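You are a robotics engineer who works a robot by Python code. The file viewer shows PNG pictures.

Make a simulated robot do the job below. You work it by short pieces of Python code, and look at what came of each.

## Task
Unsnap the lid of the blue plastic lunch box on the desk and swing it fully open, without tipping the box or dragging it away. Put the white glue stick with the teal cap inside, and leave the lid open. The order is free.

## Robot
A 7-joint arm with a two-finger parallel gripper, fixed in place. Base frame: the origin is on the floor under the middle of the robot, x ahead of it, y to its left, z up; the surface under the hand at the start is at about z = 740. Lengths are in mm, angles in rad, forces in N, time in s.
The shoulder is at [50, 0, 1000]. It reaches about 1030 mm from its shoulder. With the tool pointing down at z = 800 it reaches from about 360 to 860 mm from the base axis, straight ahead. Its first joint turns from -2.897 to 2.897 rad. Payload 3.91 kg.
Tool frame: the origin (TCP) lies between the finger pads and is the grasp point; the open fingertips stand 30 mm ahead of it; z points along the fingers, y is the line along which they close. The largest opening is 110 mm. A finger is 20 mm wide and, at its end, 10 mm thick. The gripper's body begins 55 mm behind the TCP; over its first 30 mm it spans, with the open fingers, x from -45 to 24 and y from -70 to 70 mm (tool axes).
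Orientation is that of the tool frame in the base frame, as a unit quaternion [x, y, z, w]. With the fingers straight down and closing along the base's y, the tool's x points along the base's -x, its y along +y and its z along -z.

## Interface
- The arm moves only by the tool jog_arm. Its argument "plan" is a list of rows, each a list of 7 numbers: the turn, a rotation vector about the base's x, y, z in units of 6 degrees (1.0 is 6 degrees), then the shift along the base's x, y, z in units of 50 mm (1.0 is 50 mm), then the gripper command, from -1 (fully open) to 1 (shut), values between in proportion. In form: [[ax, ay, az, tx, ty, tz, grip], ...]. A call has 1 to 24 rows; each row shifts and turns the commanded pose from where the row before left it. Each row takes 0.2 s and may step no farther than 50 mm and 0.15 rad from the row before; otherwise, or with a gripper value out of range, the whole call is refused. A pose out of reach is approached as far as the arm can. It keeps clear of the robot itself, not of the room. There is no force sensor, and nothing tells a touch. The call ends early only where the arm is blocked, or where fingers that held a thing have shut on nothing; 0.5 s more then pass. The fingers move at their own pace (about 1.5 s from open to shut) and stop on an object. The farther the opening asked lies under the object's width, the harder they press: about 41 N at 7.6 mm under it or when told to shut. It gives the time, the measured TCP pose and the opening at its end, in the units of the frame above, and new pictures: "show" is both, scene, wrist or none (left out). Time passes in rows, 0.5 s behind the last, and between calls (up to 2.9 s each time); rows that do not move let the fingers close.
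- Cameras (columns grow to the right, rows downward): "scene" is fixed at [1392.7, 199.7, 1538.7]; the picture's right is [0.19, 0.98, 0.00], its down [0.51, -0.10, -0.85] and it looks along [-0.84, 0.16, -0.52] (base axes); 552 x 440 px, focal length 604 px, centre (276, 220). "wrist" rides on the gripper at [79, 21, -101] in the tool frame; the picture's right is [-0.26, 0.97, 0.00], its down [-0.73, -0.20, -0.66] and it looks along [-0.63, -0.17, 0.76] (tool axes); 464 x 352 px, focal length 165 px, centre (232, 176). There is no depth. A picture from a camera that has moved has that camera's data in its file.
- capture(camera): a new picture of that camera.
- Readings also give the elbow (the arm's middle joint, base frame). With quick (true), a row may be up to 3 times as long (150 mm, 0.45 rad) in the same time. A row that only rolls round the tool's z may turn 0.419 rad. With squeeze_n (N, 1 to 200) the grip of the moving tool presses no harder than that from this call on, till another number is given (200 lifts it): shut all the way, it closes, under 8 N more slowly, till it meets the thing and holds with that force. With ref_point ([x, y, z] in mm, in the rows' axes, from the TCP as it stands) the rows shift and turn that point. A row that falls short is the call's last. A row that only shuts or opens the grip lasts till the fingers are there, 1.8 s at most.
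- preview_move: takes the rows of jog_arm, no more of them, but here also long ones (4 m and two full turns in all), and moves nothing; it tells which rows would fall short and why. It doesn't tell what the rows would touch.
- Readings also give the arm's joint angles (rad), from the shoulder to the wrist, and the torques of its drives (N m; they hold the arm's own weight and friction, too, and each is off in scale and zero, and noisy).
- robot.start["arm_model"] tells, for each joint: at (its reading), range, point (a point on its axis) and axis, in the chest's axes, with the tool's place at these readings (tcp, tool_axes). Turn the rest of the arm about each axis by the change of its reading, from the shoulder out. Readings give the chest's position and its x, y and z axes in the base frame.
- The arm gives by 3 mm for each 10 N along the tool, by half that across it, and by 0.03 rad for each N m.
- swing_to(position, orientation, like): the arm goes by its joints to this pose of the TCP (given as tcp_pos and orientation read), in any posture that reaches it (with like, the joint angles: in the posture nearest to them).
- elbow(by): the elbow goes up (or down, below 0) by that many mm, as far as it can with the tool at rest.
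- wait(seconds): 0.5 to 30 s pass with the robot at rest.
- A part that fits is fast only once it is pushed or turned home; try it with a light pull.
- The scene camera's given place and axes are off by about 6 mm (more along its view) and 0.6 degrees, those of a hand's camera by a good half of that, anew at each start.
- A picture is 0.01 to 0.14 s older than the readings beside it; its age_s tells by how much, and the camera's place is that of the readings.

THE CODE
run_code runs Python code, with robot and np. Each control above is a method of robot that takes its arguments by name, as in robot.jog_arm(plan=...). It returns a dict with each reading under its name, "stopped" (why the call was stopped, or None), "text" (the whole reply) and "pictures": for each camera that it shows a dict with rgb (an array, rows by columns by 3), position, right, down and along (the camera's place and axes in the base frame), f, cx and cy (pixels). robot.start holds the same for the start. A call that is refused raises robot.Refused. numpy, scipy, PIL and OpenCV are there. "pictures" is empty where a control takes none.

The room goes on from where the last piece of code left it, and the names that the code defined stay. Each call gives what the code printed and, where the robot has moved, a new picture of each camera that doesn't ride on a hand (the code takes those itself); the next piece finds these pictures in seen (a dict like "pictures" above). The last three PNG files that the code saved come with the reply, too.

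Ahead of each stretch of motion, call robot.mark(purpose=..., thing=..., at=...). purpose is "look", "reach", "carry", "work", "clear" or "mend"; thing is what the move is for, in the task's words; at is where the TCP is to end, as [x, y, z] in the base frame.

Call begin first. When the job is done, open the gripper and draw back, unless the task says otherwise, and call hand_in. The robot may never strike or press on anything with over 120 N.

Request:
begin()

```text
The code runs in /workdir/runs/start0.
clock: 0.0
tcp_pos: [292.5, 531.5, 1071.9]
orientation: [0.0, 1.0, -0.001, 0.0]
finger_gap: 110.1
joint angles: [-1.126, 0.386, 0.024, 1.529, -0.009, 1.227, 1.15]
joint torques: [-0.87, -23.44, -2.51, -9.37, 0.2, -0.18, 0.48]
elbow: [133.2, 176.4, 1373.0]
chest position: [0.9, 0.2, 1000.5]
chest axes: [[1.0, -0.0004, 0.0], [0.0004, 1.0, -0.0001], [0.0, 0.0001, 1.0]]
at 0 s; pictures: scene
```

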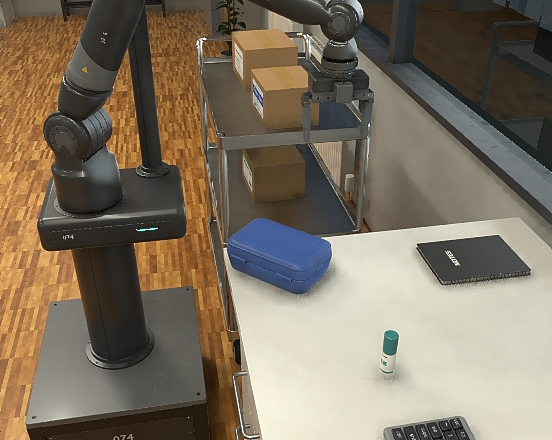

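```python
from PIL import Image
import cv2
s=robot.start
for k,v in s.items():
    if k not in('pictures',): print(k,v)
for k,p in s['pictures'].items():
    print(k,{a:b for a,b in p.items() if a!='rgb'})
r=robot.capture(camera='wrist')
pw=r['pictures']['wrist']
print({a:b for a,b in pw.items() if a!='rgb'})
ps=s['pictures']['scene']
def up(p,name,box=None,k=3):
    im=Image.fromarray(np.asarray(p['rgb'] if isinstance(p,dict) else p).astype(np.uint8))
    if box: im=im.crop(box)
    im=im.resize((im.width*k,im.height*k),Image.BICUBIC); im.save(name)
up(pw,'w.png',k=2)
up(ps,'s.png',(210,200,350,310),8)
```

```text
stopped None
text clock: 0.0
tcp_pos: [292.5, 531.5, 1071.9]
orientation: [0.0, 1.0, -0.001, 0.0]
finger_gap: 110.1
joint angles: [-1.126, 0.386, 0.024, 1.529, -0.009, 1.227, 1.15]
joint torques: [-0.87, -23.44, -2.51, -9.37, 0.2, -0.18, 0.48]
elbow: [133.2, 176.4, 1373.0]
chest position: [0.9, 0.2, 1000.5]
chest axes: [[1.0, -0.0004, 0.0], [0.0004, 1.0, -0.0001], [0.0, 0.0001, 1.0]]
clock 0.0
tcp_pos [292.5, 531.5, 1071.9]
orientation [0.0, 1.0, -0.001, 0.0]
finger_gap 110.1
joint angles [-1.126, 0.386, 0.024, 1.529, -0.009, 1.227, 1.15]
joint torques [-0.87, -23.44, -2.51, -9.37, 0.2, -0.18, 0.48]
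elbow [133.2, 176.4, 1373.0]
chest position [0.9, 0.2, 1000.5]
chest axes [[1.0, -0.0004, 0.0], [0.0004, 1.0, -0.0001], [0.0, 0.0001, 1.0]]
arm_model {'at': [-1.12539, 0.38589, 0.02356, 1.52926, -0.00942, 1.22662, 1.15087], 'range': [[-2.86234, 2.86234], [-1.46608, 2.05949], [-2.56563, 2.56563], [0.03491, 2.56563], [-2.86234, 2.86234], [-2.00713, 2.00713], [-3.00197, 3.00197]], 'point': [[50.0, -0.1, -179.8], [50.0, -0.1, 0.2], [70.4, 42.7, 117.0], [133.0, 176.1, 374.5], [188.0, 298.1, 368.6], [292.4, 531.9, 276.8], [292.4, 531.9, 206.8]], 'axis': [[0.0, 0.0001, -1.0], [-0.9025, 0.4308, 0.0], [0.1621, 0.3396, 0.9265], [-0.9116, 0.4109, 0.0089], [0.3841, 0.8594, -0.3374], [-0.913, 0.408, 0.0], [0.0, 0.0001, -1.0]], 'slides': [False, False, False, False, False, False, False], 'tcp': [292.4, 531.9, 71.8], 'tool_axes': [[-1.0, 0.0004, 0.0], [0.0004, 1.0, 0.0001], [0.0, 0.0001, -1.0]]}
scene {'position': array([1392.7,  199.7, 1538.7]), 'right': array([0.1878, 0.9822, 0.    ]), 'down': array([ 0.5096, -0.0974, -0.8549]), 'along': array([-0.8397,  0.1605, -0.5188]), 'f': 604.4, 'cx': 276.0, 'cy': 220.0, 'age_s': 0.08}
wrist {'position': array([ 213.2,  551.9, 1172.4]), 'right': array([ 0.2579,  0.9662, -0.001 ]), 'down': array([ 0.7303, -0.1942,  0.655 ]), 'along': array([ 0.6326, -0.1697, -0.7556]), 'f': 164.8, 'cx': 232.0, 'cy': 176.0, 'age_s': 0.043}
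{'position': array([ 213.2,  551.9, 1172.4]), 'right': array([ 0.2579,  0.9662, -0.001 ]), 'down': array([ 0.7303, -0.1942,  0.655 ]), 'along': array([ 0.6326, -0.1697, -0.7556]), 'f': 164.8, 'cx': 232.0, 'cy': 176.0, 'age_s': 0.043}
at 0 s; pictures: w.png, s.png
```

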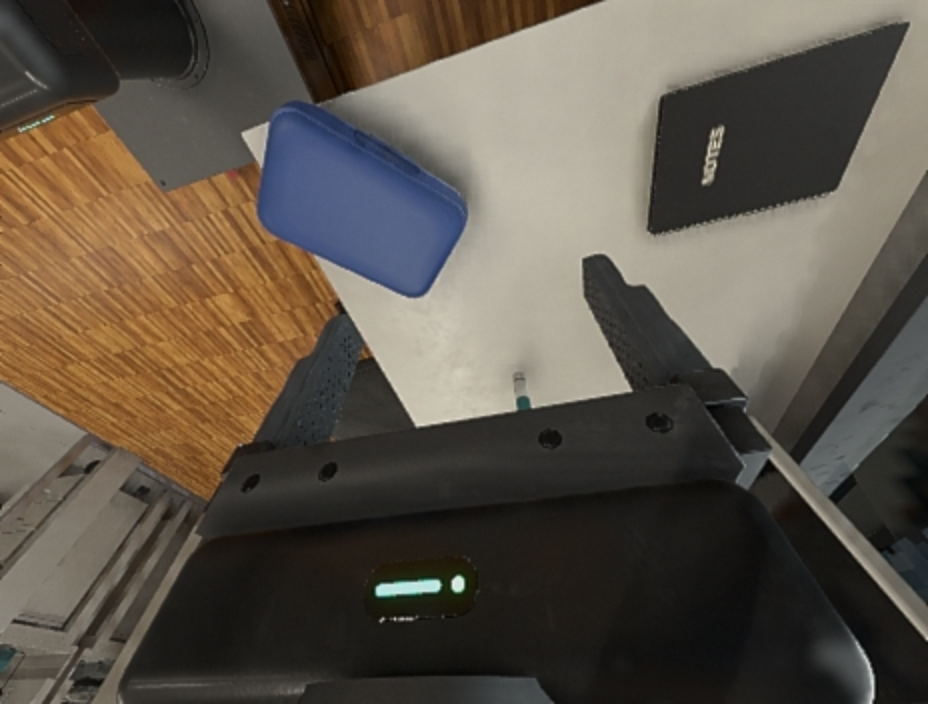

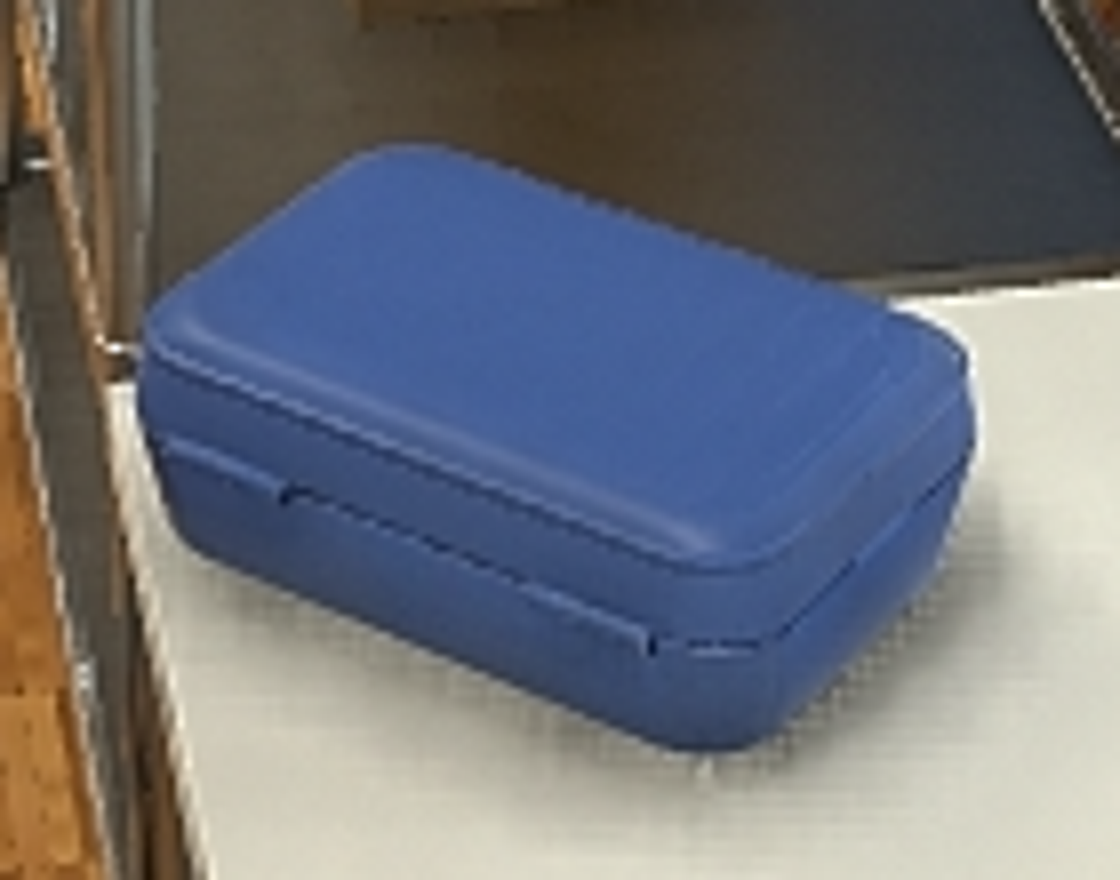

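```python
def avg(cam,n=8):
    acc=[];
    for i in range(n):
        r=robot.capture(camera=cam);p=r['pictures'][cam];acc.append(np.asarray(p['rgb']).astype(float))
    q=dict(p);q['rgb']=np.mean(acc,0);print(r.get('clock'),np.std(acc,0).mean());return q
pw=avg('wrist',4);ps=avg('scene',4)
pw0,ps0=pw,ps
def up(p,name,box=None,k=3,g=1.0):
    a=np.asarray(p['rgb'] if isinstance(p,dict) else p).astype(float)
    a=255*(a/255)**g
    if box: a=a[box[1]:box[3],box[0]:box[2]]
    a=cv2.resize(a,None,fx=k,fy=k,interpolation=cv2.INTER_CUBIC)
    Image.fromarray(np.clip(a,0,255).astype(np.uint8)).save(name)
up(pw,'w.png',(115,40,245,160),8,0.7)
up(ps,'s.png',(360,315,420,395),10)
def ray(p,u,v):
    d=np.array(p['along'])+np.array(p['right'])*(u-p['cx'])/p['f']+np.array(p['down'])*(v-p['cy'])/p['f']
    return np.array(p['position']),d/np.linalg.norm(d)
def onz(p,u,v,z):
    o,d=ray(p,u,v);return o+d*(z-o[2])/d[2]
def proj(p,X):
    X=np.asarray(X,float)-np.array(p['position'])
    z=X@np.array(p['along'])
    return np.stack([p['cx']+p['f']*(X@np.array(p['right']))/z,p['cy']+p['f']*(X@np.array(p['down']))/z],-1)
def tri(*obs):
    A=np.zeros((3,3));b=np.zeros(3)
    for p,u,v in obs:
        o,d=ray(p,u,v);M=np.eye(3)-np.outer(d,d);A+=M;b+=M@o
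    X=np.linalg.solve(A,b)
    return X,[np.round(proj(p,X)-[u,v],1) for p,u,v in obs]
print(tri((ps,223.3,248),(pw,120.5,66)))
print(onz(ps,223.3,248,740),onz(pw,120.5,66,740))
print(onz(ps,386.5,375,740),onz(pw,259,187,740))
```

```text
None 4.550637217343091
None 0.671792332106225
(array([202.53087653, 300.33939615, 740.2956103 ]), [array([-0.,  0.]), array([-0.1, -0. ])])
[202.00263279 300.31743369 740.        ] [202.55543267 300.25346334 740.        ]
[662.57222655 540.69022129 740.        ] [652.61671926 537.10394188 740.        ]
at 0 s; pictures: w.png, s.png
```

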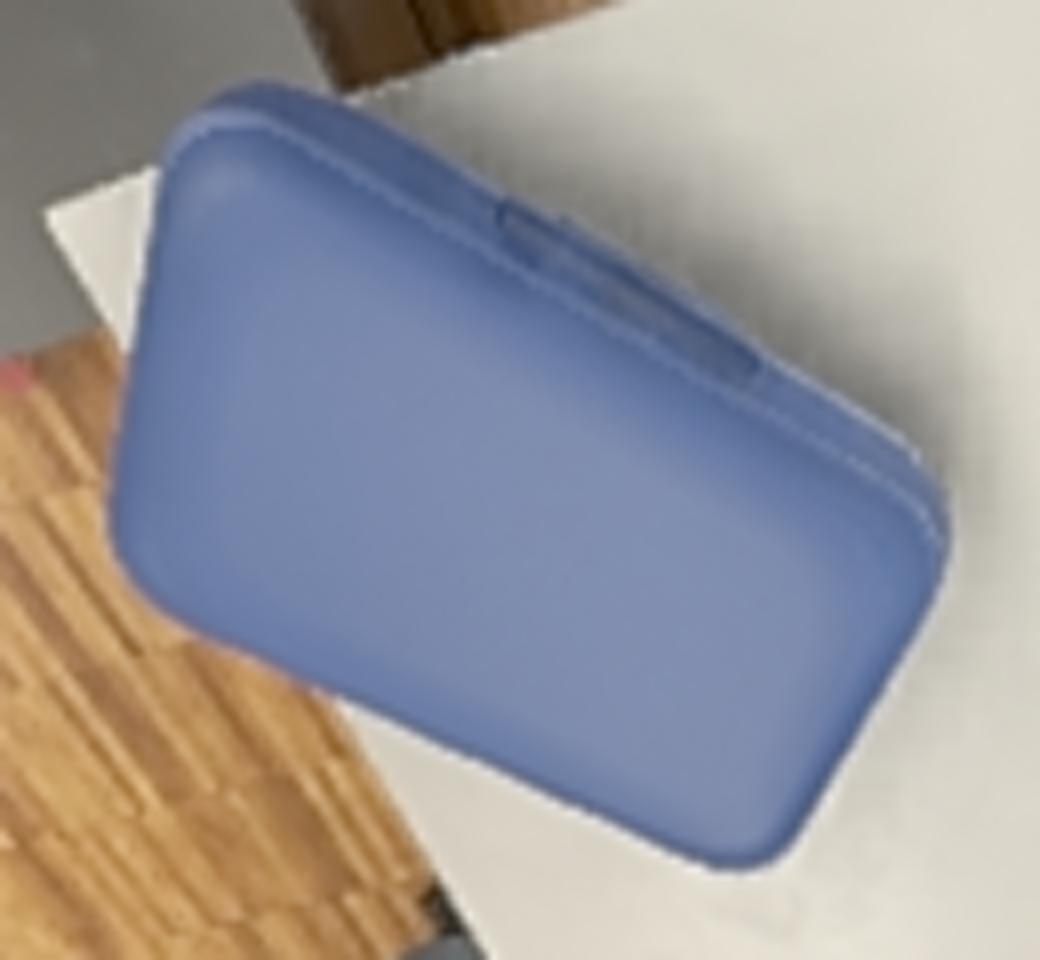

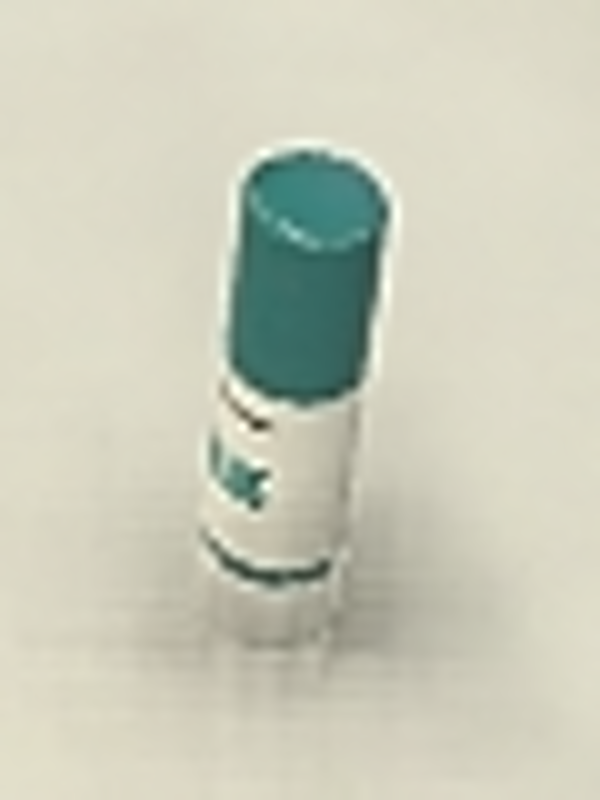

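```python
from scipy.optimize import least_squares
from scipy.spatial import ConvexHull
from scipy.spatial.transform import Rotation as Rot
def contour(p,box,k=6,th=22):
    a=np.asarray(p['rgb']).astype(float)[box[1]:box[3],box[0]:box[2]]
    a=cv2.resize(a,None,fx=k,fy=k,interpolation=cv2.INTER_CUBIC)
    m=((a[...,2]-a[...,0])>th).astype(np.uint8)
    c=max(cv2.findContours(m,cv2.RETR_EXTERNAL,cv2.CHAIN_APPROX_NONE)[0],key=cv2.contourArea)[:,0]
    return (c+0.5)/k-0.5+[box[0],box[1]]
cs=contour(ps,(215,205,340,305),th=30);cw=contour(pw,(115,40,245,160),th=22)
def rr(L,W,r,n=10):
    P=[]
    for i,(a,b) in enumerate([(1,1),(-1,1),(-1,-1),(1,-1)]):
        t=np.linspace(0,np.pi/2,n)+i*np.pi/2
        P.append(np.c_[a*(L/2-r)+r*np.cos(t),b*(W/2-r)+r*np.sin(t)])
    return np.vstack(P)
def rings(q):
    cx,cy,yaw,L,W,r,H,ib,it,h1,h2=q
    R=np.array([[np.cos(yaw),-np.sin(yaw)],[np.sin(yaw),np.cos(yaw)]])
    out=[]
    for ins,z in[(ib+3,0),(ib,4),(0,h1),(1,h2),(it,H)]:
        P=rr(L-2*ins,W-2*ins,max(r-ins,2))@R.T+[cx,cy]
        out.append(np.c_[P,np.full(len(P),740+z)])
    return out
def sd(p,X,c):
    h=ConvexHull(proj(p,X));return (c@h.equations[:,:2].T+h.equations[:,2]).max(1)
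def dl(p,X,c):
    P=proj(p,X);A=P;B=np.roll(P,-1,0)
    t=np.clip(((c[:,None]-A)*(B-A)).sum(-1)/(((B-A)**2).sum(-1)+1e-9),0,1)
    return np.linalg.norm(c[:,None]-(A+t[...,None]*(B-A)),axis=-1).min(1)
f=lambda L:(np.array(L)+.5)/8-.5+[210,200]
seam=f([(330,503),(440,547),(520,578),(720,645),(780,634),(850,565),(950,470)])
sh=f([(160,357),(330,428),(500,497),(660,562),(730,570),(790,548)])
shw=(np.array([(230,122),(400,200),(520,262),(780,415),(900,495)])+.5)/8-.5+[115,40]
def res(q):
    R=rings(q);X=np.vstack(R)
    return np.r_[sd(ps,X,cs[::15]),sd(pw,X,cw[::15]),3*dl(ps,R[2],seam),3*dl(ps,R[3],sh),3*dl(pw,R[3],shw)]
o=least_squares(res,[300,390,0.9,180,120,22,65,5,10,35,55],loss='soft_l1',f_scale=.5,x_scale=[1,1,.01]+[1]*8)
q=o.x;print(np.round(q,2),np.degrees(q[2]),np.abs(o.fun).mean())
def over(p,name,box,k,curves,g=1.0):
    a=np.asarray(p['rgb']).astype(float);a=255*(a/255)**g
    a=np.ascontiguousarray(np.clip(cv2.resize(a[box[1]:box[3],box[0]:box[2]],None,fx=k,fy=k,interpolation=cv2.INTER_CUBIC),0,255).astype(np.uint8))
    for X in curves:
        P=(proj(p,X)-[box[0],box[1]]+.5)*k-.5
        cv2.polylines(a,[np.round(P).astype(np.int32)],True,(255,60,60),1,cv2.LINE_AA)
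    Image.fromarray(a).save(name)
over(ps,'s.png',(210,200,350,310),8,rings(q));over(pw,'w.png',(115,40,245,160),8,rings(q),.7)
```

```text
[304.62 414.02   0.79 203.01 129.07  21.78  71.07   4.79   1.04  40.5
  64.18] 45.20197027513019 0.4889174744200321
at 0 s; pictures: s.png, w.png
```

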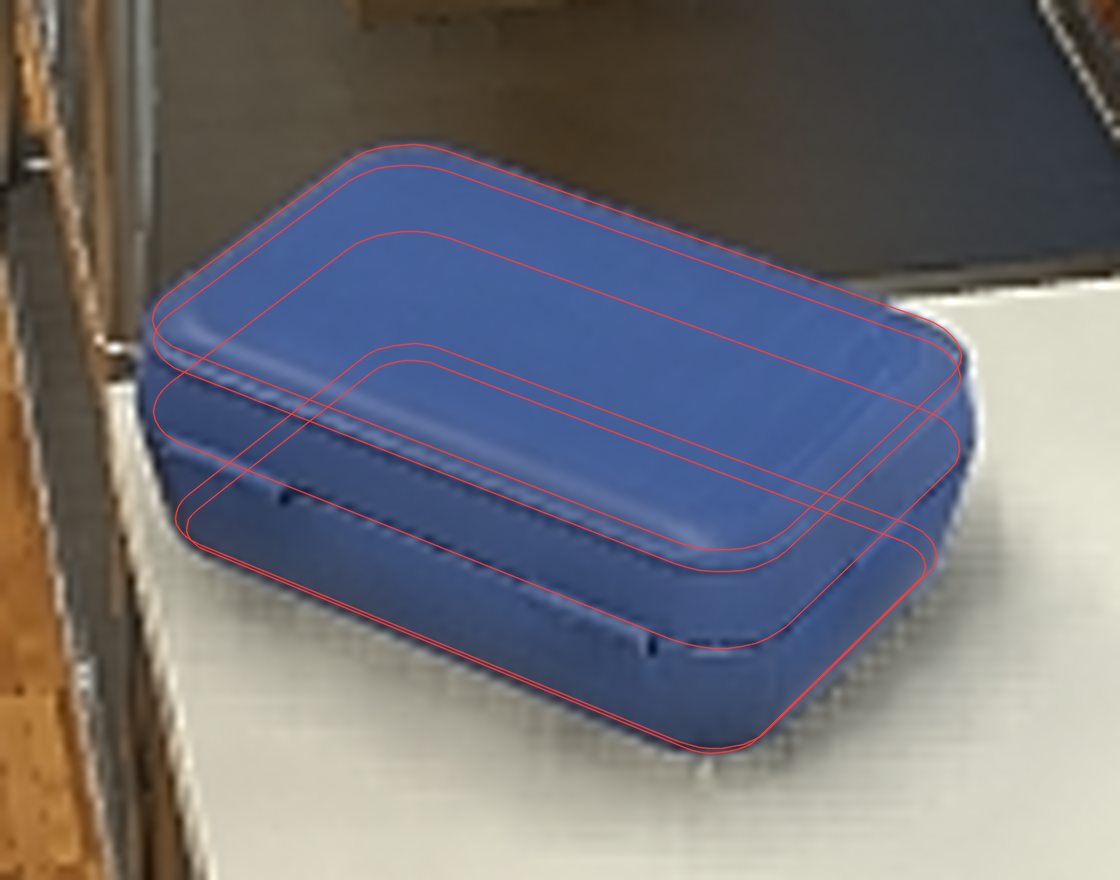

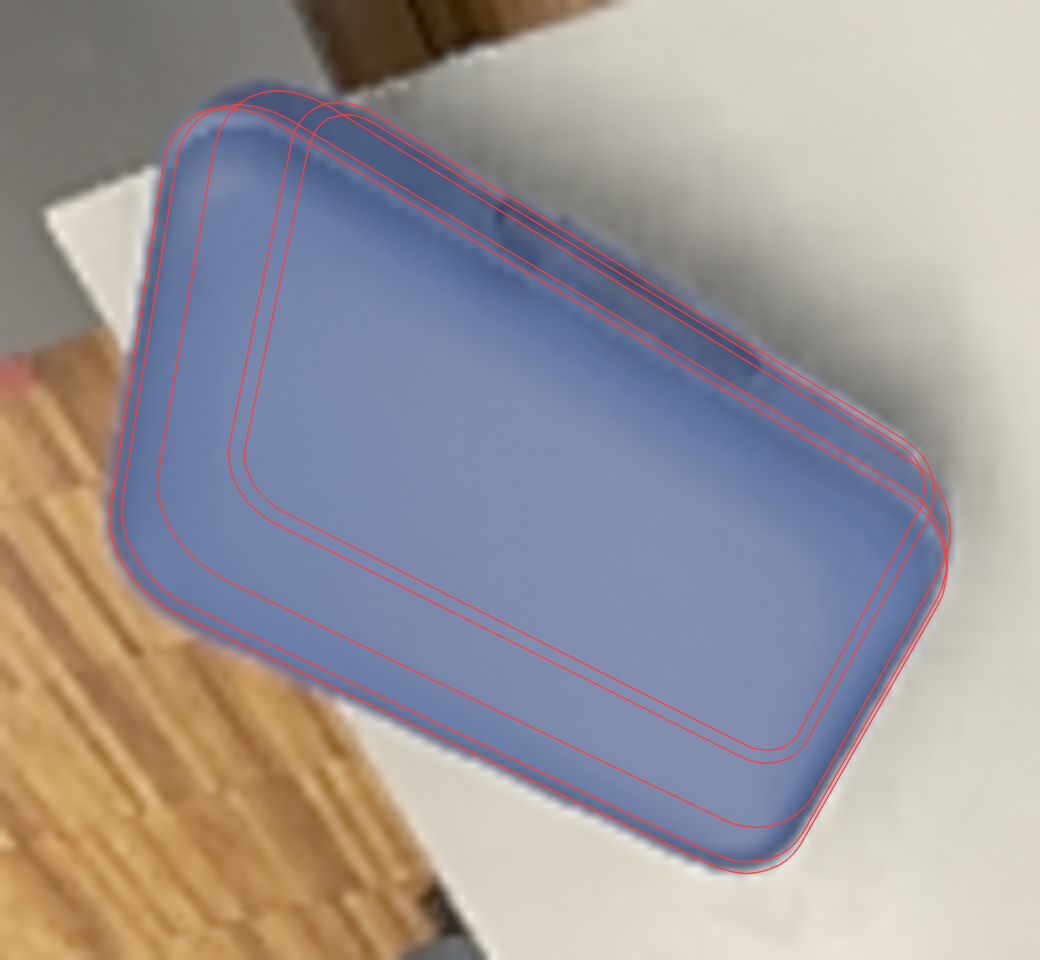

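```python
yaw=np.radians(45.2)
U=np.array([np.cos(yaw),np.sin(yaw),0]);N=np.array([-np.sin(yaw),np.cos(yaw),0]);Z=np.array([0,0,1.])
C=np.array([304.6,414,740.])
def B(u,n,z): return C+U*u+N*n+Z*z
def toB(X): X=np.asarray(X)-C;return np.round(np.stack([X@U,X@N,X@Z],-1),1)
st={'p':np.array(s['tcp_pos']),'R':Rot.from_quat(s['orientation']),'g':-1.0}
def upd(r):
    st['p']=np.array(r['tcp_pos']);st['R']=Rot.from_quat(r['orientation']);st['r']=r
    print('t',r['clock'],'tcp',r['tcp_pos'],'B',toB(r['tcp_pos']),'gap',r['finger_gap'],'stop',r['stopped']);print(' q',r['joint angles'],'\n tau',r['joint torques'])
def rows_to(p,R,g,n=None,p0=None,R0=None,vmax=42,wmax=.13,ease=True):
    p0=st['p'] if p0 is None else p0;R0=st['R'] if R0 is None else R0
    d=np.asarray(p)-p0;w=(R*R0.inv()).as_rotvec()
    need=max(np.linalg.norm(d)/vmax,np.linalg.norm(w)/wmax,1e-6)
    def prof(n):
        v=np.ones(n)
        if ease and n>=3: v[0]=v[-1]=.5
        return v/v.sum()
    if n is None:
        n=1
        while prof(n).max()*need>1: n+=1
    return [list(map(float,np.r_[w*a/np.radians(6),d*a/50,g])) for a in prof(n)]
def go(rows,show='both',**k):
    r=robot.jog_arm(plan=rows,show=show,**k);st['g']=rows[-1][6];upd(r);return r
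def ori(x,z):
    z=np.asarray(z,float);z=z/np.linalg.norm(z);x=np.asarray(x,float);x=x-z*(x@z);x/=np.linalg.norm(x)
    return Rot.from_matrix(np.c_[x,np.cross(z,x),z])
def tilt(deg):
    a=np.radians(deg);return ori(N*np.cos(a)-Z*np.sin(a),-Z*np.cos(a)-N*np.sin(a))
for z in (750,850,950): print(z,onz(ps,368,130,z),onz(ps,222,138,z))
tgt=B(0,120,100)
rows=rows_to(tgt,tilt(15),-1)
print(robot.preview_move(plan=rows)['text'])
robot.mark(purpose='reach',thing='snap of the lunch box lid',at=tgt.tolist())
r=go(rows)
pw1=avg('wrist',6);up(pw1,'w.png',k=3,g=.8)
```

```text
750 [-394.21508876  853.44961783  750.        ] [-419.63504415  368.00741271  750.        ]
850 [-167.65047753  770.56010118  850.        ] [-189.84741334  346.66756071  850.        ]
950 [ 58.9141337  687.67058453 950.        ] [ 39.94021746 325.32770871 950.        ]
every row is in reach
t 2.1 tcp [219.5, 497.7, 839.8] B [ -0.6 119.4  99.8] gap 110.1 stop None
 q [-1.478, 0.602, -0.188, 1.871, -0.164, 0.81, 2.222] 
 tau [-0.58, -25.46, -4.03, -6.64, -0.04, -0.12, 0.4]
None 2.9106377965103194
at 2 s; pictures: scene, w.png
```

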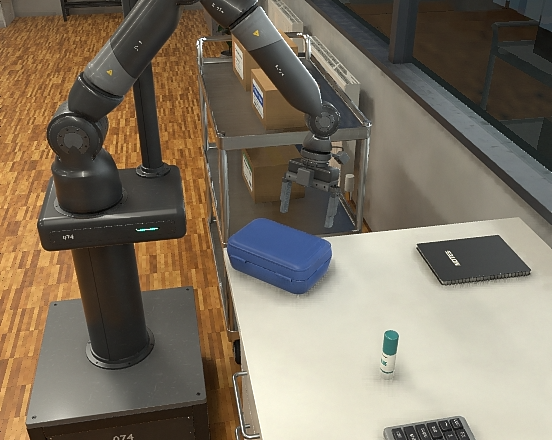

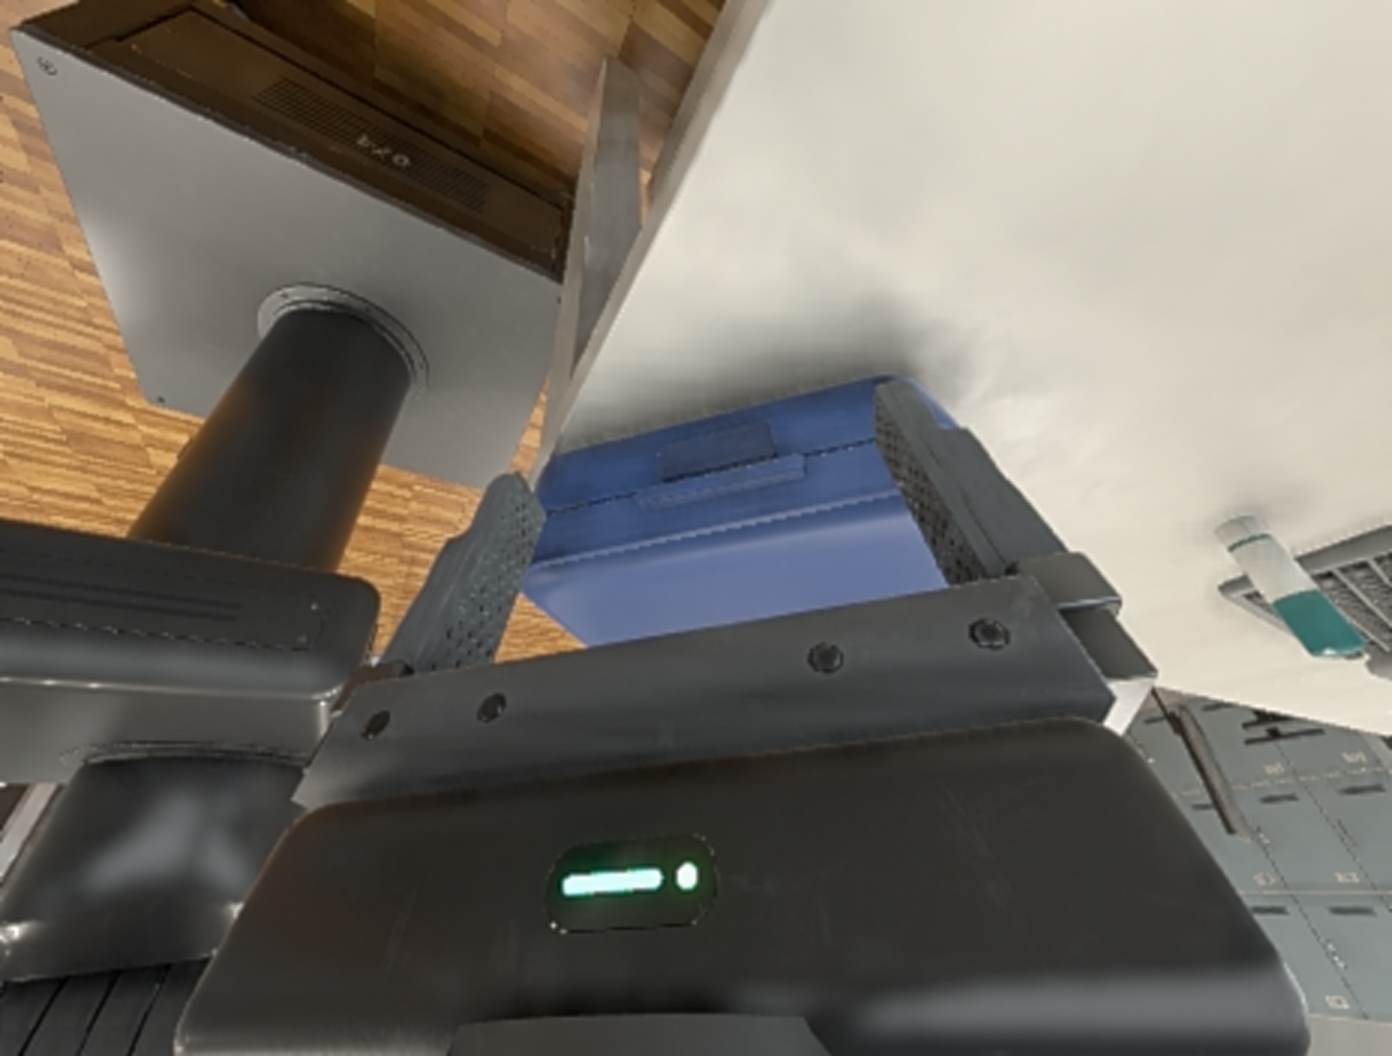

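```python
pw1=avg('wrist',24)
def rect(p,name,n=65,ur=(-60,60),zr=(-5,80),k=10,lo=20,hi=190):
    u=np.arange(ur[0],ur[1],1/k);z=np.arange(zr[1],zr[0],-1/k)
    uu,zz=np.meshgrid(u,z)
    X=C+uu[...,None]*U+n*N+zz[...,None]*Z
    P=proj(p,X).astype(np.float32)
    a=cv2.remap(np.asarray(p['rgb']).astype(np.float32),P[...,0],P[...,1],cv2.INTER_CUBIC)
    a=np.ascontiguousarray(np.clip((a-lo)/(hi-lo)*255,0,255).astype(np.uint8))
    for t in range(int(np.ceil(ur[0]/10))*10,ur[1],10):
        x=int((t-ur[0])*k);cv2.line(a,(x,0),(x,10),(255,255,0));cv2.putText(a,str(t),(x+2,22),0,.45,(255,255,0))
    for t in range(int(np.ceil(zr[0]/10))*10,zr[1],10):
        y=int((zr[1]-t)*k);cv2.line(a,(0,y),(10,y),(255,255,0));cv2.putText(a,str(t),(12,y+4),0,.45,(255,255,0))
    Image.fromarray(a).save(name)
rect(pw1,'r.png')
a=np.clip((pw1['rgb'][120:190,195:290]-20)*1.6,0,255)[::-1,::-1]
up(a,'w.png',k=12)
print(toB(pw1['position']))
```

```text
None 5.396497345034007
[ 18.3 220.  177.4]
at 2 s; pictures: r.png, w.png
```

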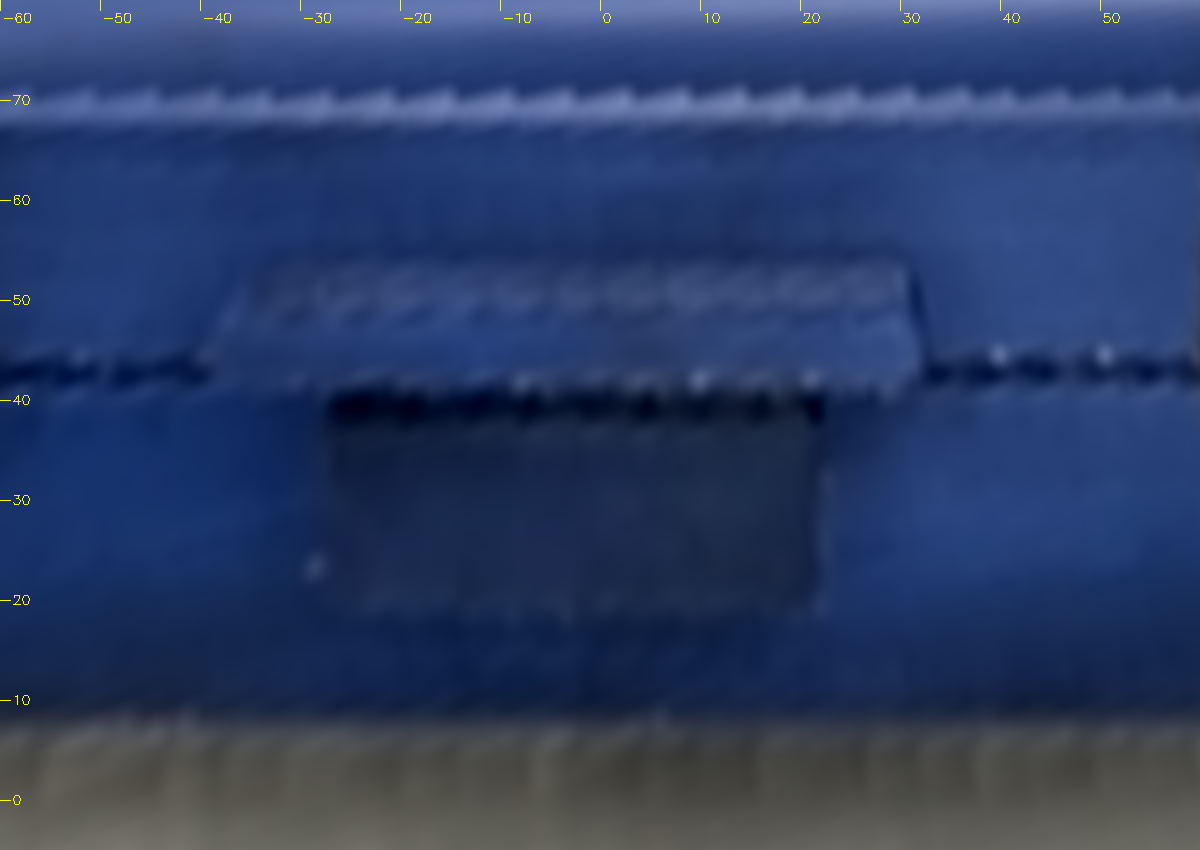

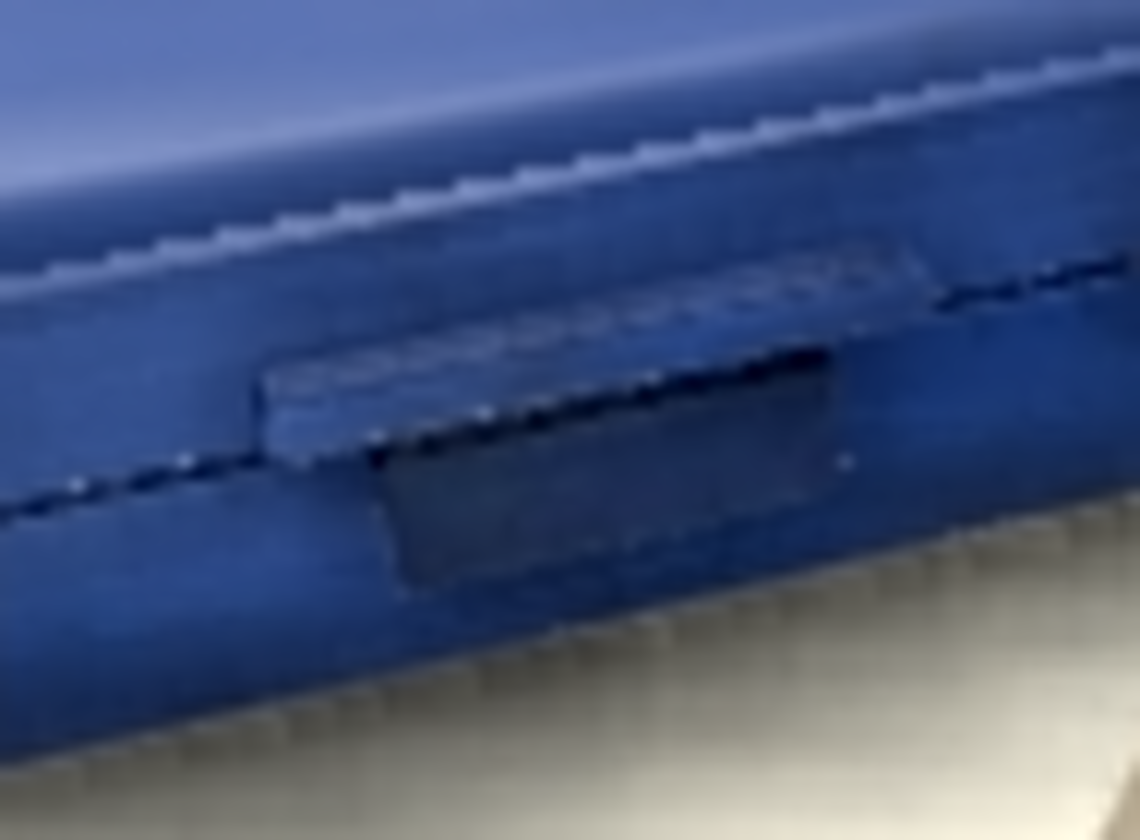

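```python
rect(pw0,'r0.png',zr=(-30,100),k=7,lo=10,hi=150)
a=np.clip((pw0['rgb'][55:100,165:225]-10)*1.8,0,255)[::-1,::-1]
up(a,'w.png',k=18)
rect(pw1,'r.png',ur=(-120,120),zr=(-15,110),k=5)
print(toB(pw0['position']))
```

```text
[ 33.4 162.  432.4]
at 2 s; pictures: r0.png, w.png, r.png
```

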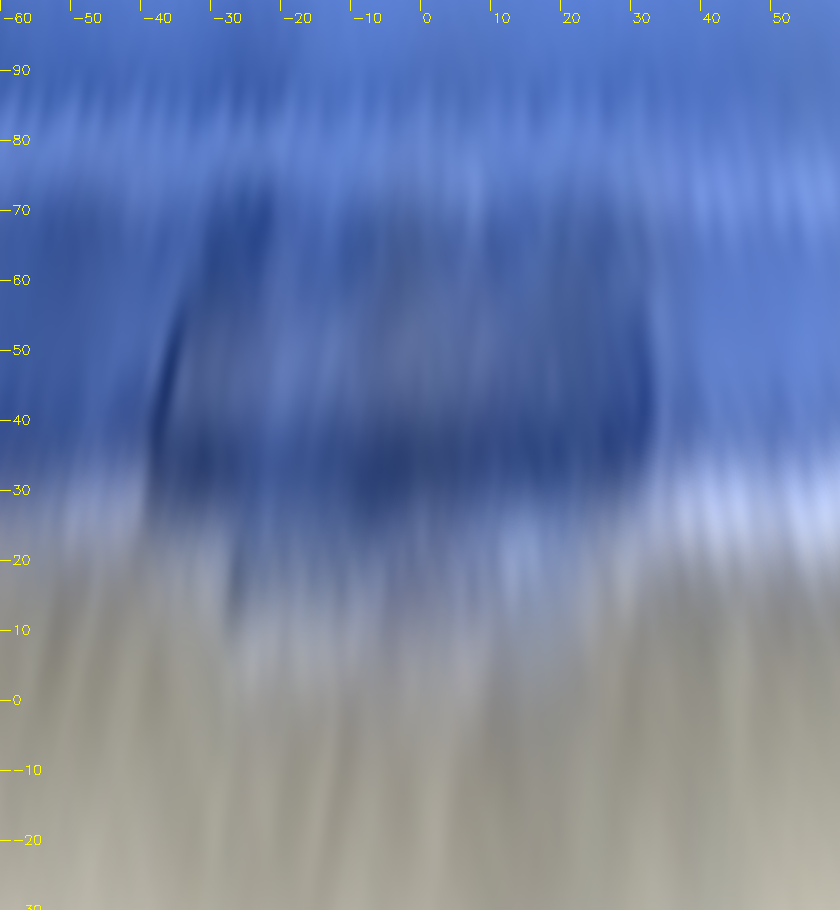

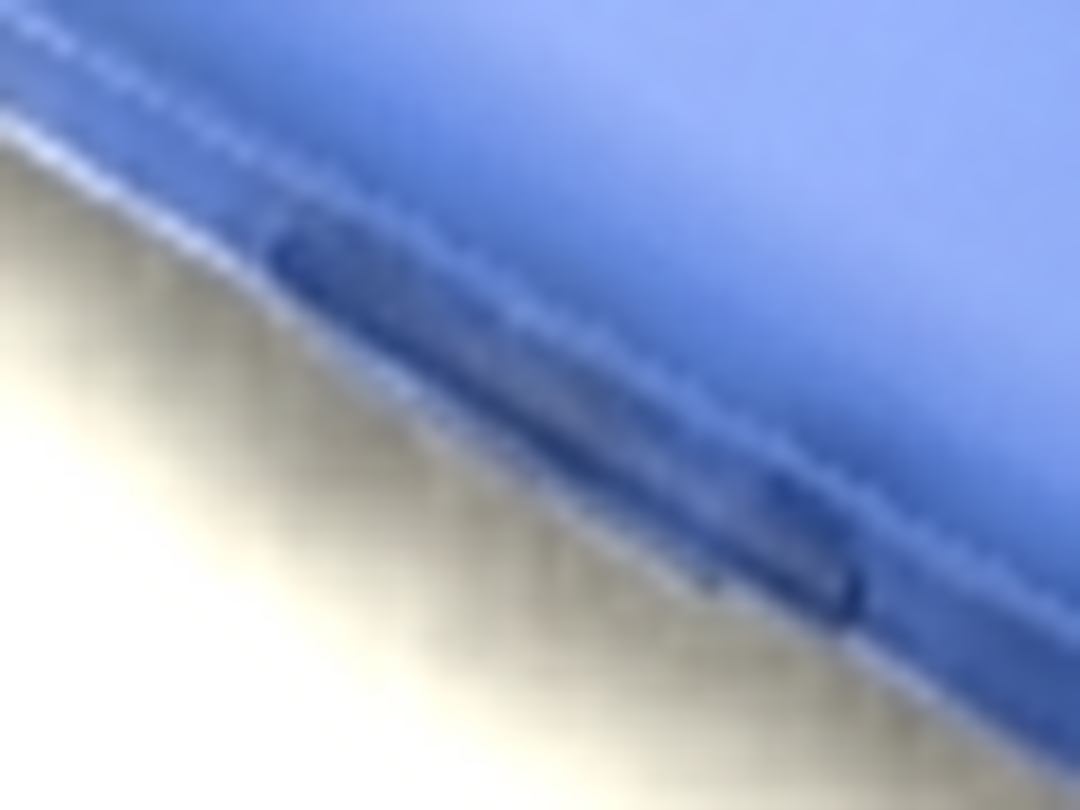

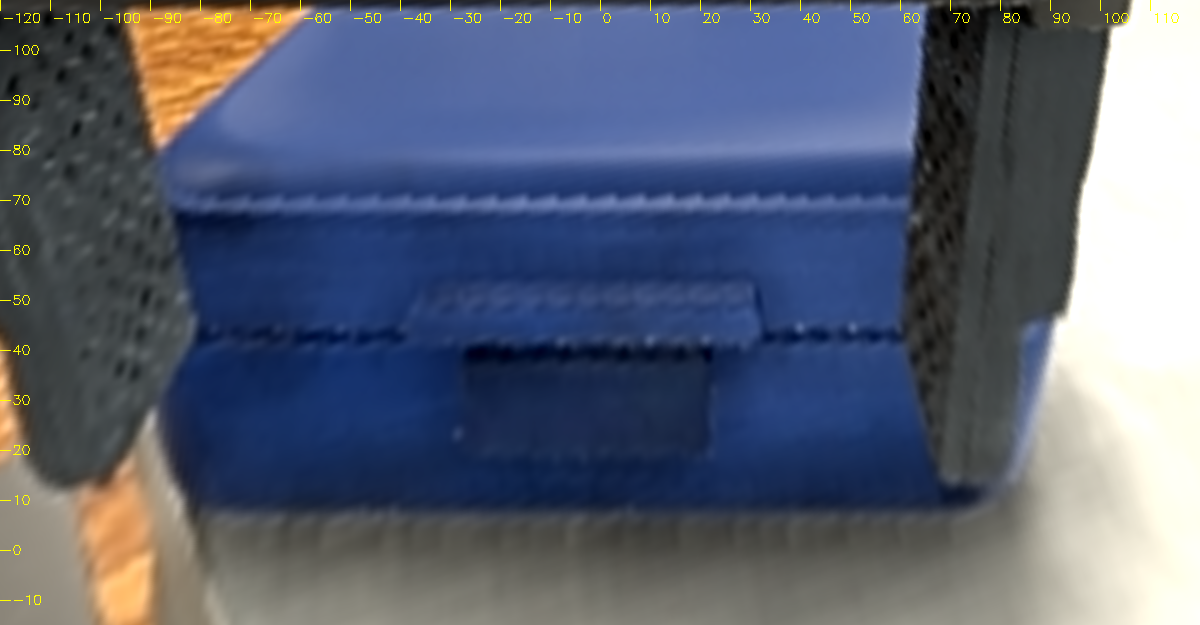

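```python
def path_rows(poses,g,p0=None,R0=None):
    p0=st['p'] if p0 is None else p0;R0=st['R'] if R0 is None else R0
    rows=[]
    for i,(p,R) in enumerate(poses):
        gi=g[i] if np.ndim(g) else g
        rows.append(list(map(float,np.r_[(R*R0.inv()).as_rotvec()/np.radians(6),(p-p0)/50,gi])));p0,R0=p,R
    return rows
def interp(p0,R0,p1,R1,n,smooth=True):
    w=(R1*R0.inv()).as_rotvec();out=[]
    for i in range(1,n+1):
        t=i/n
        if smooth:t=t*t*(3-2*t)
        out.append((p0+(p1-p0)*t,Rot.from_rotvec(w*t)*R0))
    return out
tgt=B(25,102,45);Rt=ori(-U,-Z)
rows=path_rows(interp(st['p'],st['R'],tgt,Rt,17),1)
print(robot.preview_move(plan=rows)['text'])
robot.mark(purpose='reach',thing='snap of the lunch box lid',at=tgt.tolist())
r=go(rows)
pw2=avg('wrist',16);up(pw2,'w.png',k=3,g=.8);print(toB(pw2['position']))
rect(pw2,'r.png')
```

```text
every row is in reach
t 5.8 tcp [250.0, 505.7, 784.7] B [ 26.6 103.4  44.7] gap 0.0 stop None
 q [-0.93, 0.698, 0.333, 1.895, -0.377, 0.606, 0.709] 
 tau [-1.02, -25.07, -0.61, -6.21, 0.18, -0.13, 0.44]
None 3.073636518219569
[-51.8 123.7 145.4]
at 6 s; pictures: scene, w.png, r.png
```

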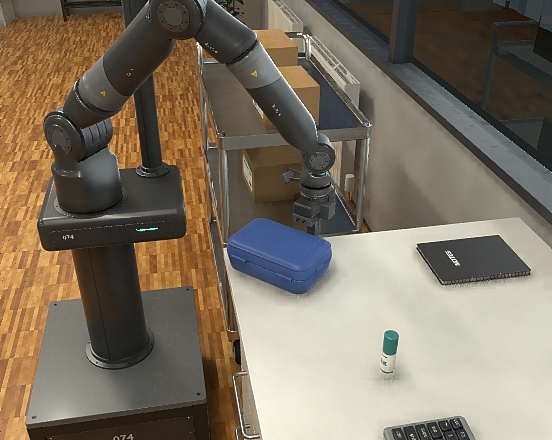

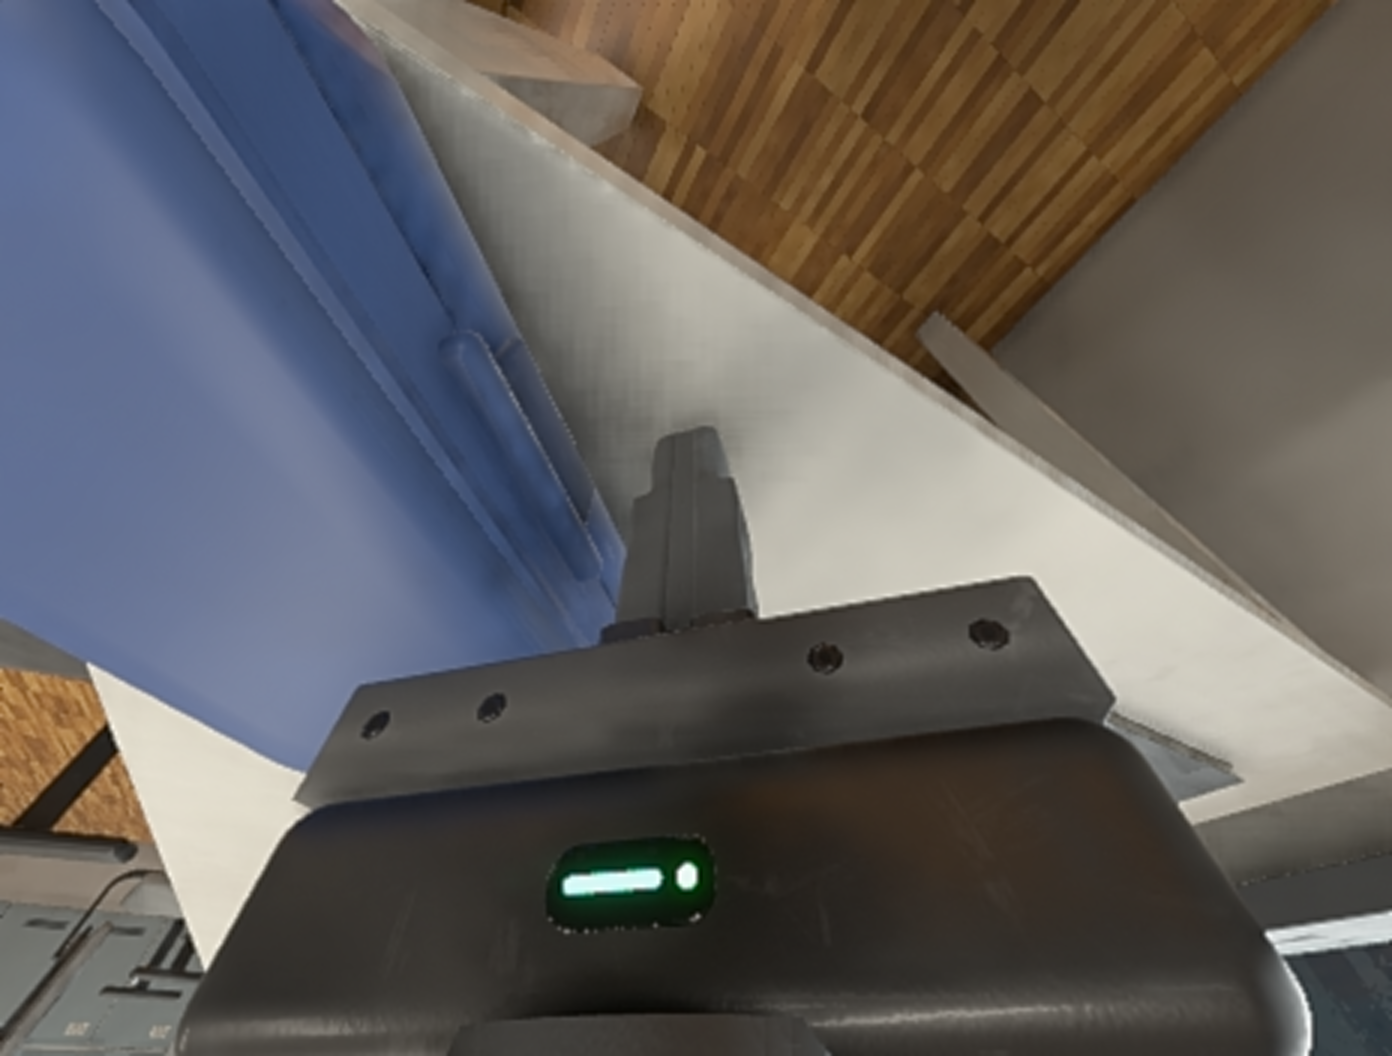

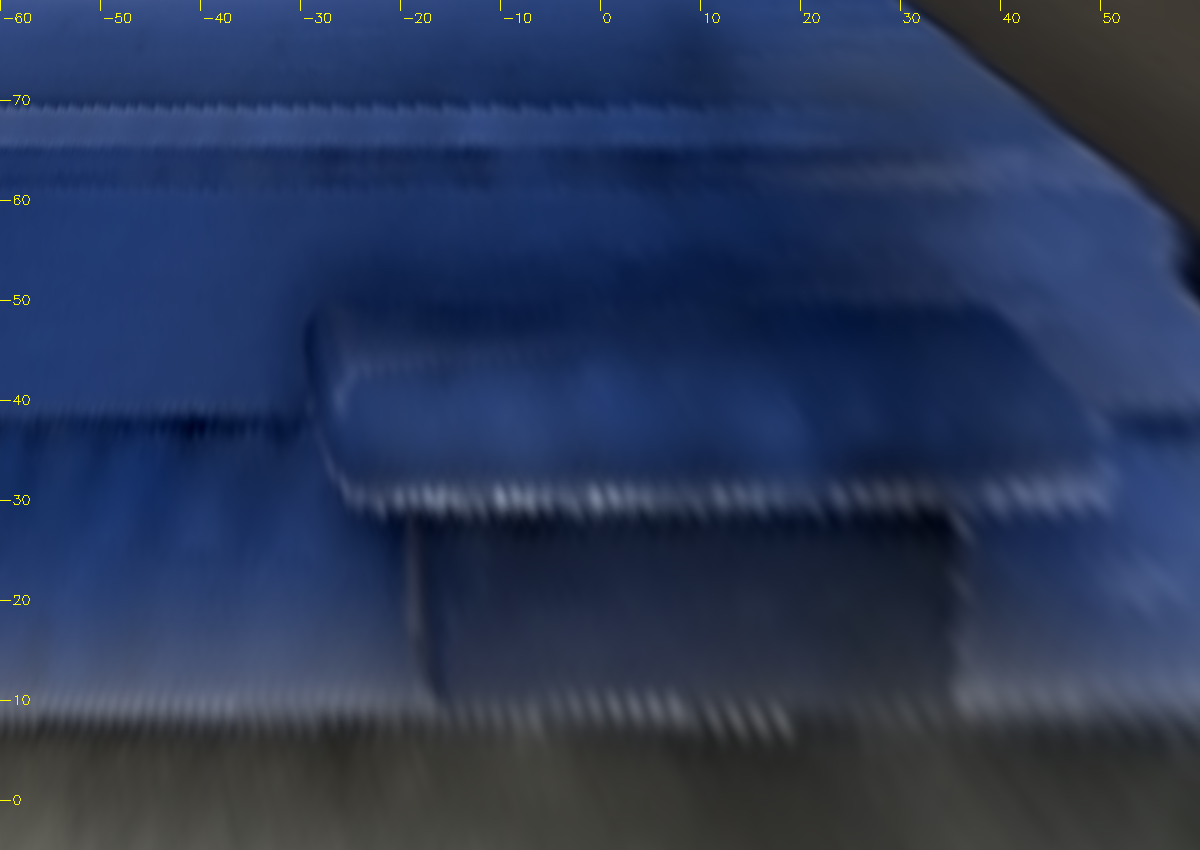

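```python
a=np.clip((pw2['rgb'][95:205,130:215]-15)*2.0,0,255)
up(a,'w.png',k=11)
def inter(obs):
    A=[];b=[]
    for p,z in obs:
        c=toB(p['position'])[1:];d=np.array([65,z])-c;d/=np.linalg.norm(d);nn=np.array([-d[1],d[0]]);A.append(nn);b.append(nn@c)
    return np.round(np.linalg.lstsq(np.array(A),np.array(b),rcond=None)[0],1)
for nm,z1,z2 in [('seam',43,37.5),('shoulder out',68,65.3),('shoulder in',71,69.5),('lip root',54,50),('lip bottom',41,29.5),('pad bottom',19,9),('base bottom',8,8)]:
    print(nm,inter([(pw1,z1),(pw2,z2)]))
def tp(l):
    X,e=tri(*[(p,*proj(p,B(u,65,z))) for p,u,z in l]);return toB(X),e
print('pad bl',tp([(pw1,-27.5,19),(pw2,-17,9)]))
print('pad br',tp([(pw1,22,19),(pw2,35.5,9)]))
print('lip bl',tp([(pw1,-39,41),(pw2,-26,29.5)]))
print('lip br',tp([(pw1,32,41),(pw2,52,29.5)]))
print('lip tl',tp([(pw1,-36.5,54),(pw2,-29,50)]))
print('lip tr',tp([(pw1,31,54),(pw2,40,50)]))
```

```text
seam [70.7 47.9]
shoulder out [69.1 70.9]
shoulder in [67.5 72.7]
lip root [69.8 57.8]
lip bottom [75.5 50.2]
pad bottom [72.7 26.9]
base bottom [65.  8.]
pad bl (array([-23.5,  75.4,  30.9]), [array([0.8, 0.6]), array([ 0.7, -1.6])])
pad br (array([22.1, 74.2, 29.1]), [array([0.3, 0.4]), array([ 0.3, -0.6])])
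lip bl (array([-32.6,  79. ,  54.8]), [array([1. , 0.7]), array([ 1. , -2.5])])
lip br (array([31.1, 77. , 52.2]), [array([0.3, 0.4]), array([ 0.3, -0.6])])
lip tl (array([-32.6,  73.4,  61.8]), [array([0.7, 0.6]), array([ 0.9, -2.1])])
lip tr (array([30.6, 71.1, 59.3]), [array([0.2, 0.3]), array([ 0.2, -0.4])])
at 6 s; pictures: w.png
```

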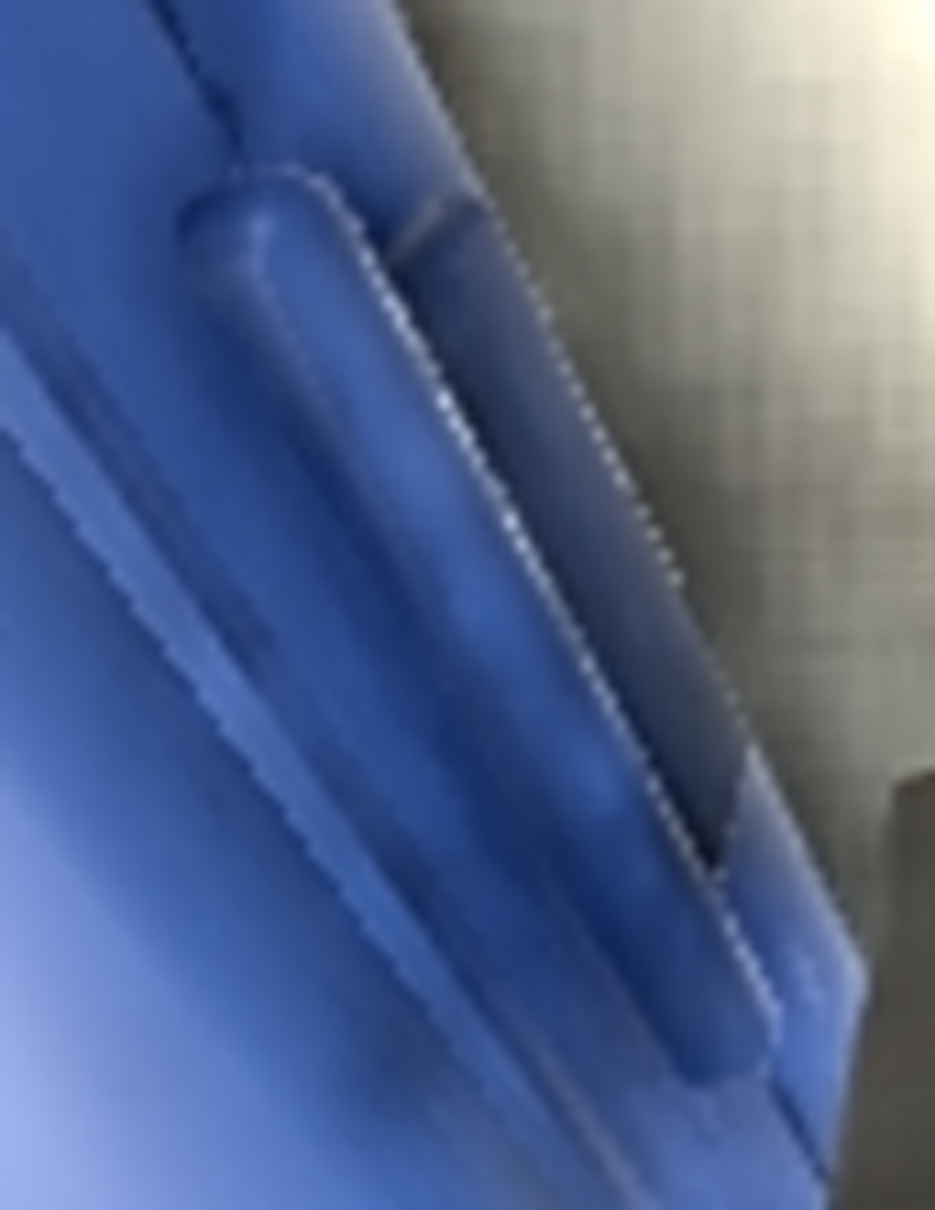

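```python
Rs=Rot.from_quat(s['orientation'])
ct={'position':Rs.inv().apply(pw0['position']-np.array(s['tcp_pos'])),'right':Rs.inv().apply(pw0['right']),'down':Rs.inv().apply(pw0['down']),'along':Rs.inv().apply(pw0['along']),'f':pw0['f'],'cx':232,'cy':176}
print(ct)
def rectg(p,rgb,name,O,A,Bv,ar,br,k=10,lo=10,hi=200):
    a_=np.arange(ar[0],ar[1],1/k);b_=np.arange(br[1],br[0],-1/k)
    aa,bb=np.meshgrid(a_,b_)
    X=np.array(O)+aa[...,None]*np.array(A)+bb[...,None]*np.array(Bv)
    P=proj(p,X).astype(np.float32)
    a=cv2.remap(np.asarray(rgb).astype(np.float32),P[...,0],P[...,1],cv2.INTER_CUBIC)
    a=np.ascontiguousarray(np.clip((a-lo)/(hi-lo)*255,0,255).astype(np.uint8))
    for t in range(int(np.ceil(ar[0]/10))*10,ar[1],10):
        x=int((t-ar[0])*k);cv2.line(a,(x,0),(x,10),(255,0,0));cv2.putText(a,str(t),(x+2,22),0,.45,(255,0,0))
    for t in range(int(np.ceil(br[0]/10))*10,br[1],10):
        y=int((br[1]-t)*k);cv2.line(a,(0,y),(10,y),(255,0,0));cv2.putText(a,str(t),(12,y+4),0,.45,(255,0,0))
    Image.fromarray(a).save(name)
rectg(ct,pw1['rgb'],'a.png',[0,-55,0],[1,0,0],[0,0,1],(-30,30),(-30,45))
rectg(ct,pw0['rgb'],'b.png',[0,55,0],[1,0,0],[0,0,1],(-30,30),(-30,45))
rectg(ct,pw2['rgb'],'c.png',[7,0,0],[0,1,0],[0,0,1],(-30,30),(-30,45))
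```

```text
{'position': array([  79.3       ,   20.1989594 , -100.54059896]), 'right': array([-2.57900000e-01,  9.66200068e-01, -9.32400068e-04]), 'down': array([-0.7303    , -0.19550961, -0.65461029]), 'along': array([-0.6326    , -0.16818846,  0.75593789]), 'f': 164.8, 'cx': 232, 'cy': 176}
at 6 s; pictures: a.png, b.png, c.png
```

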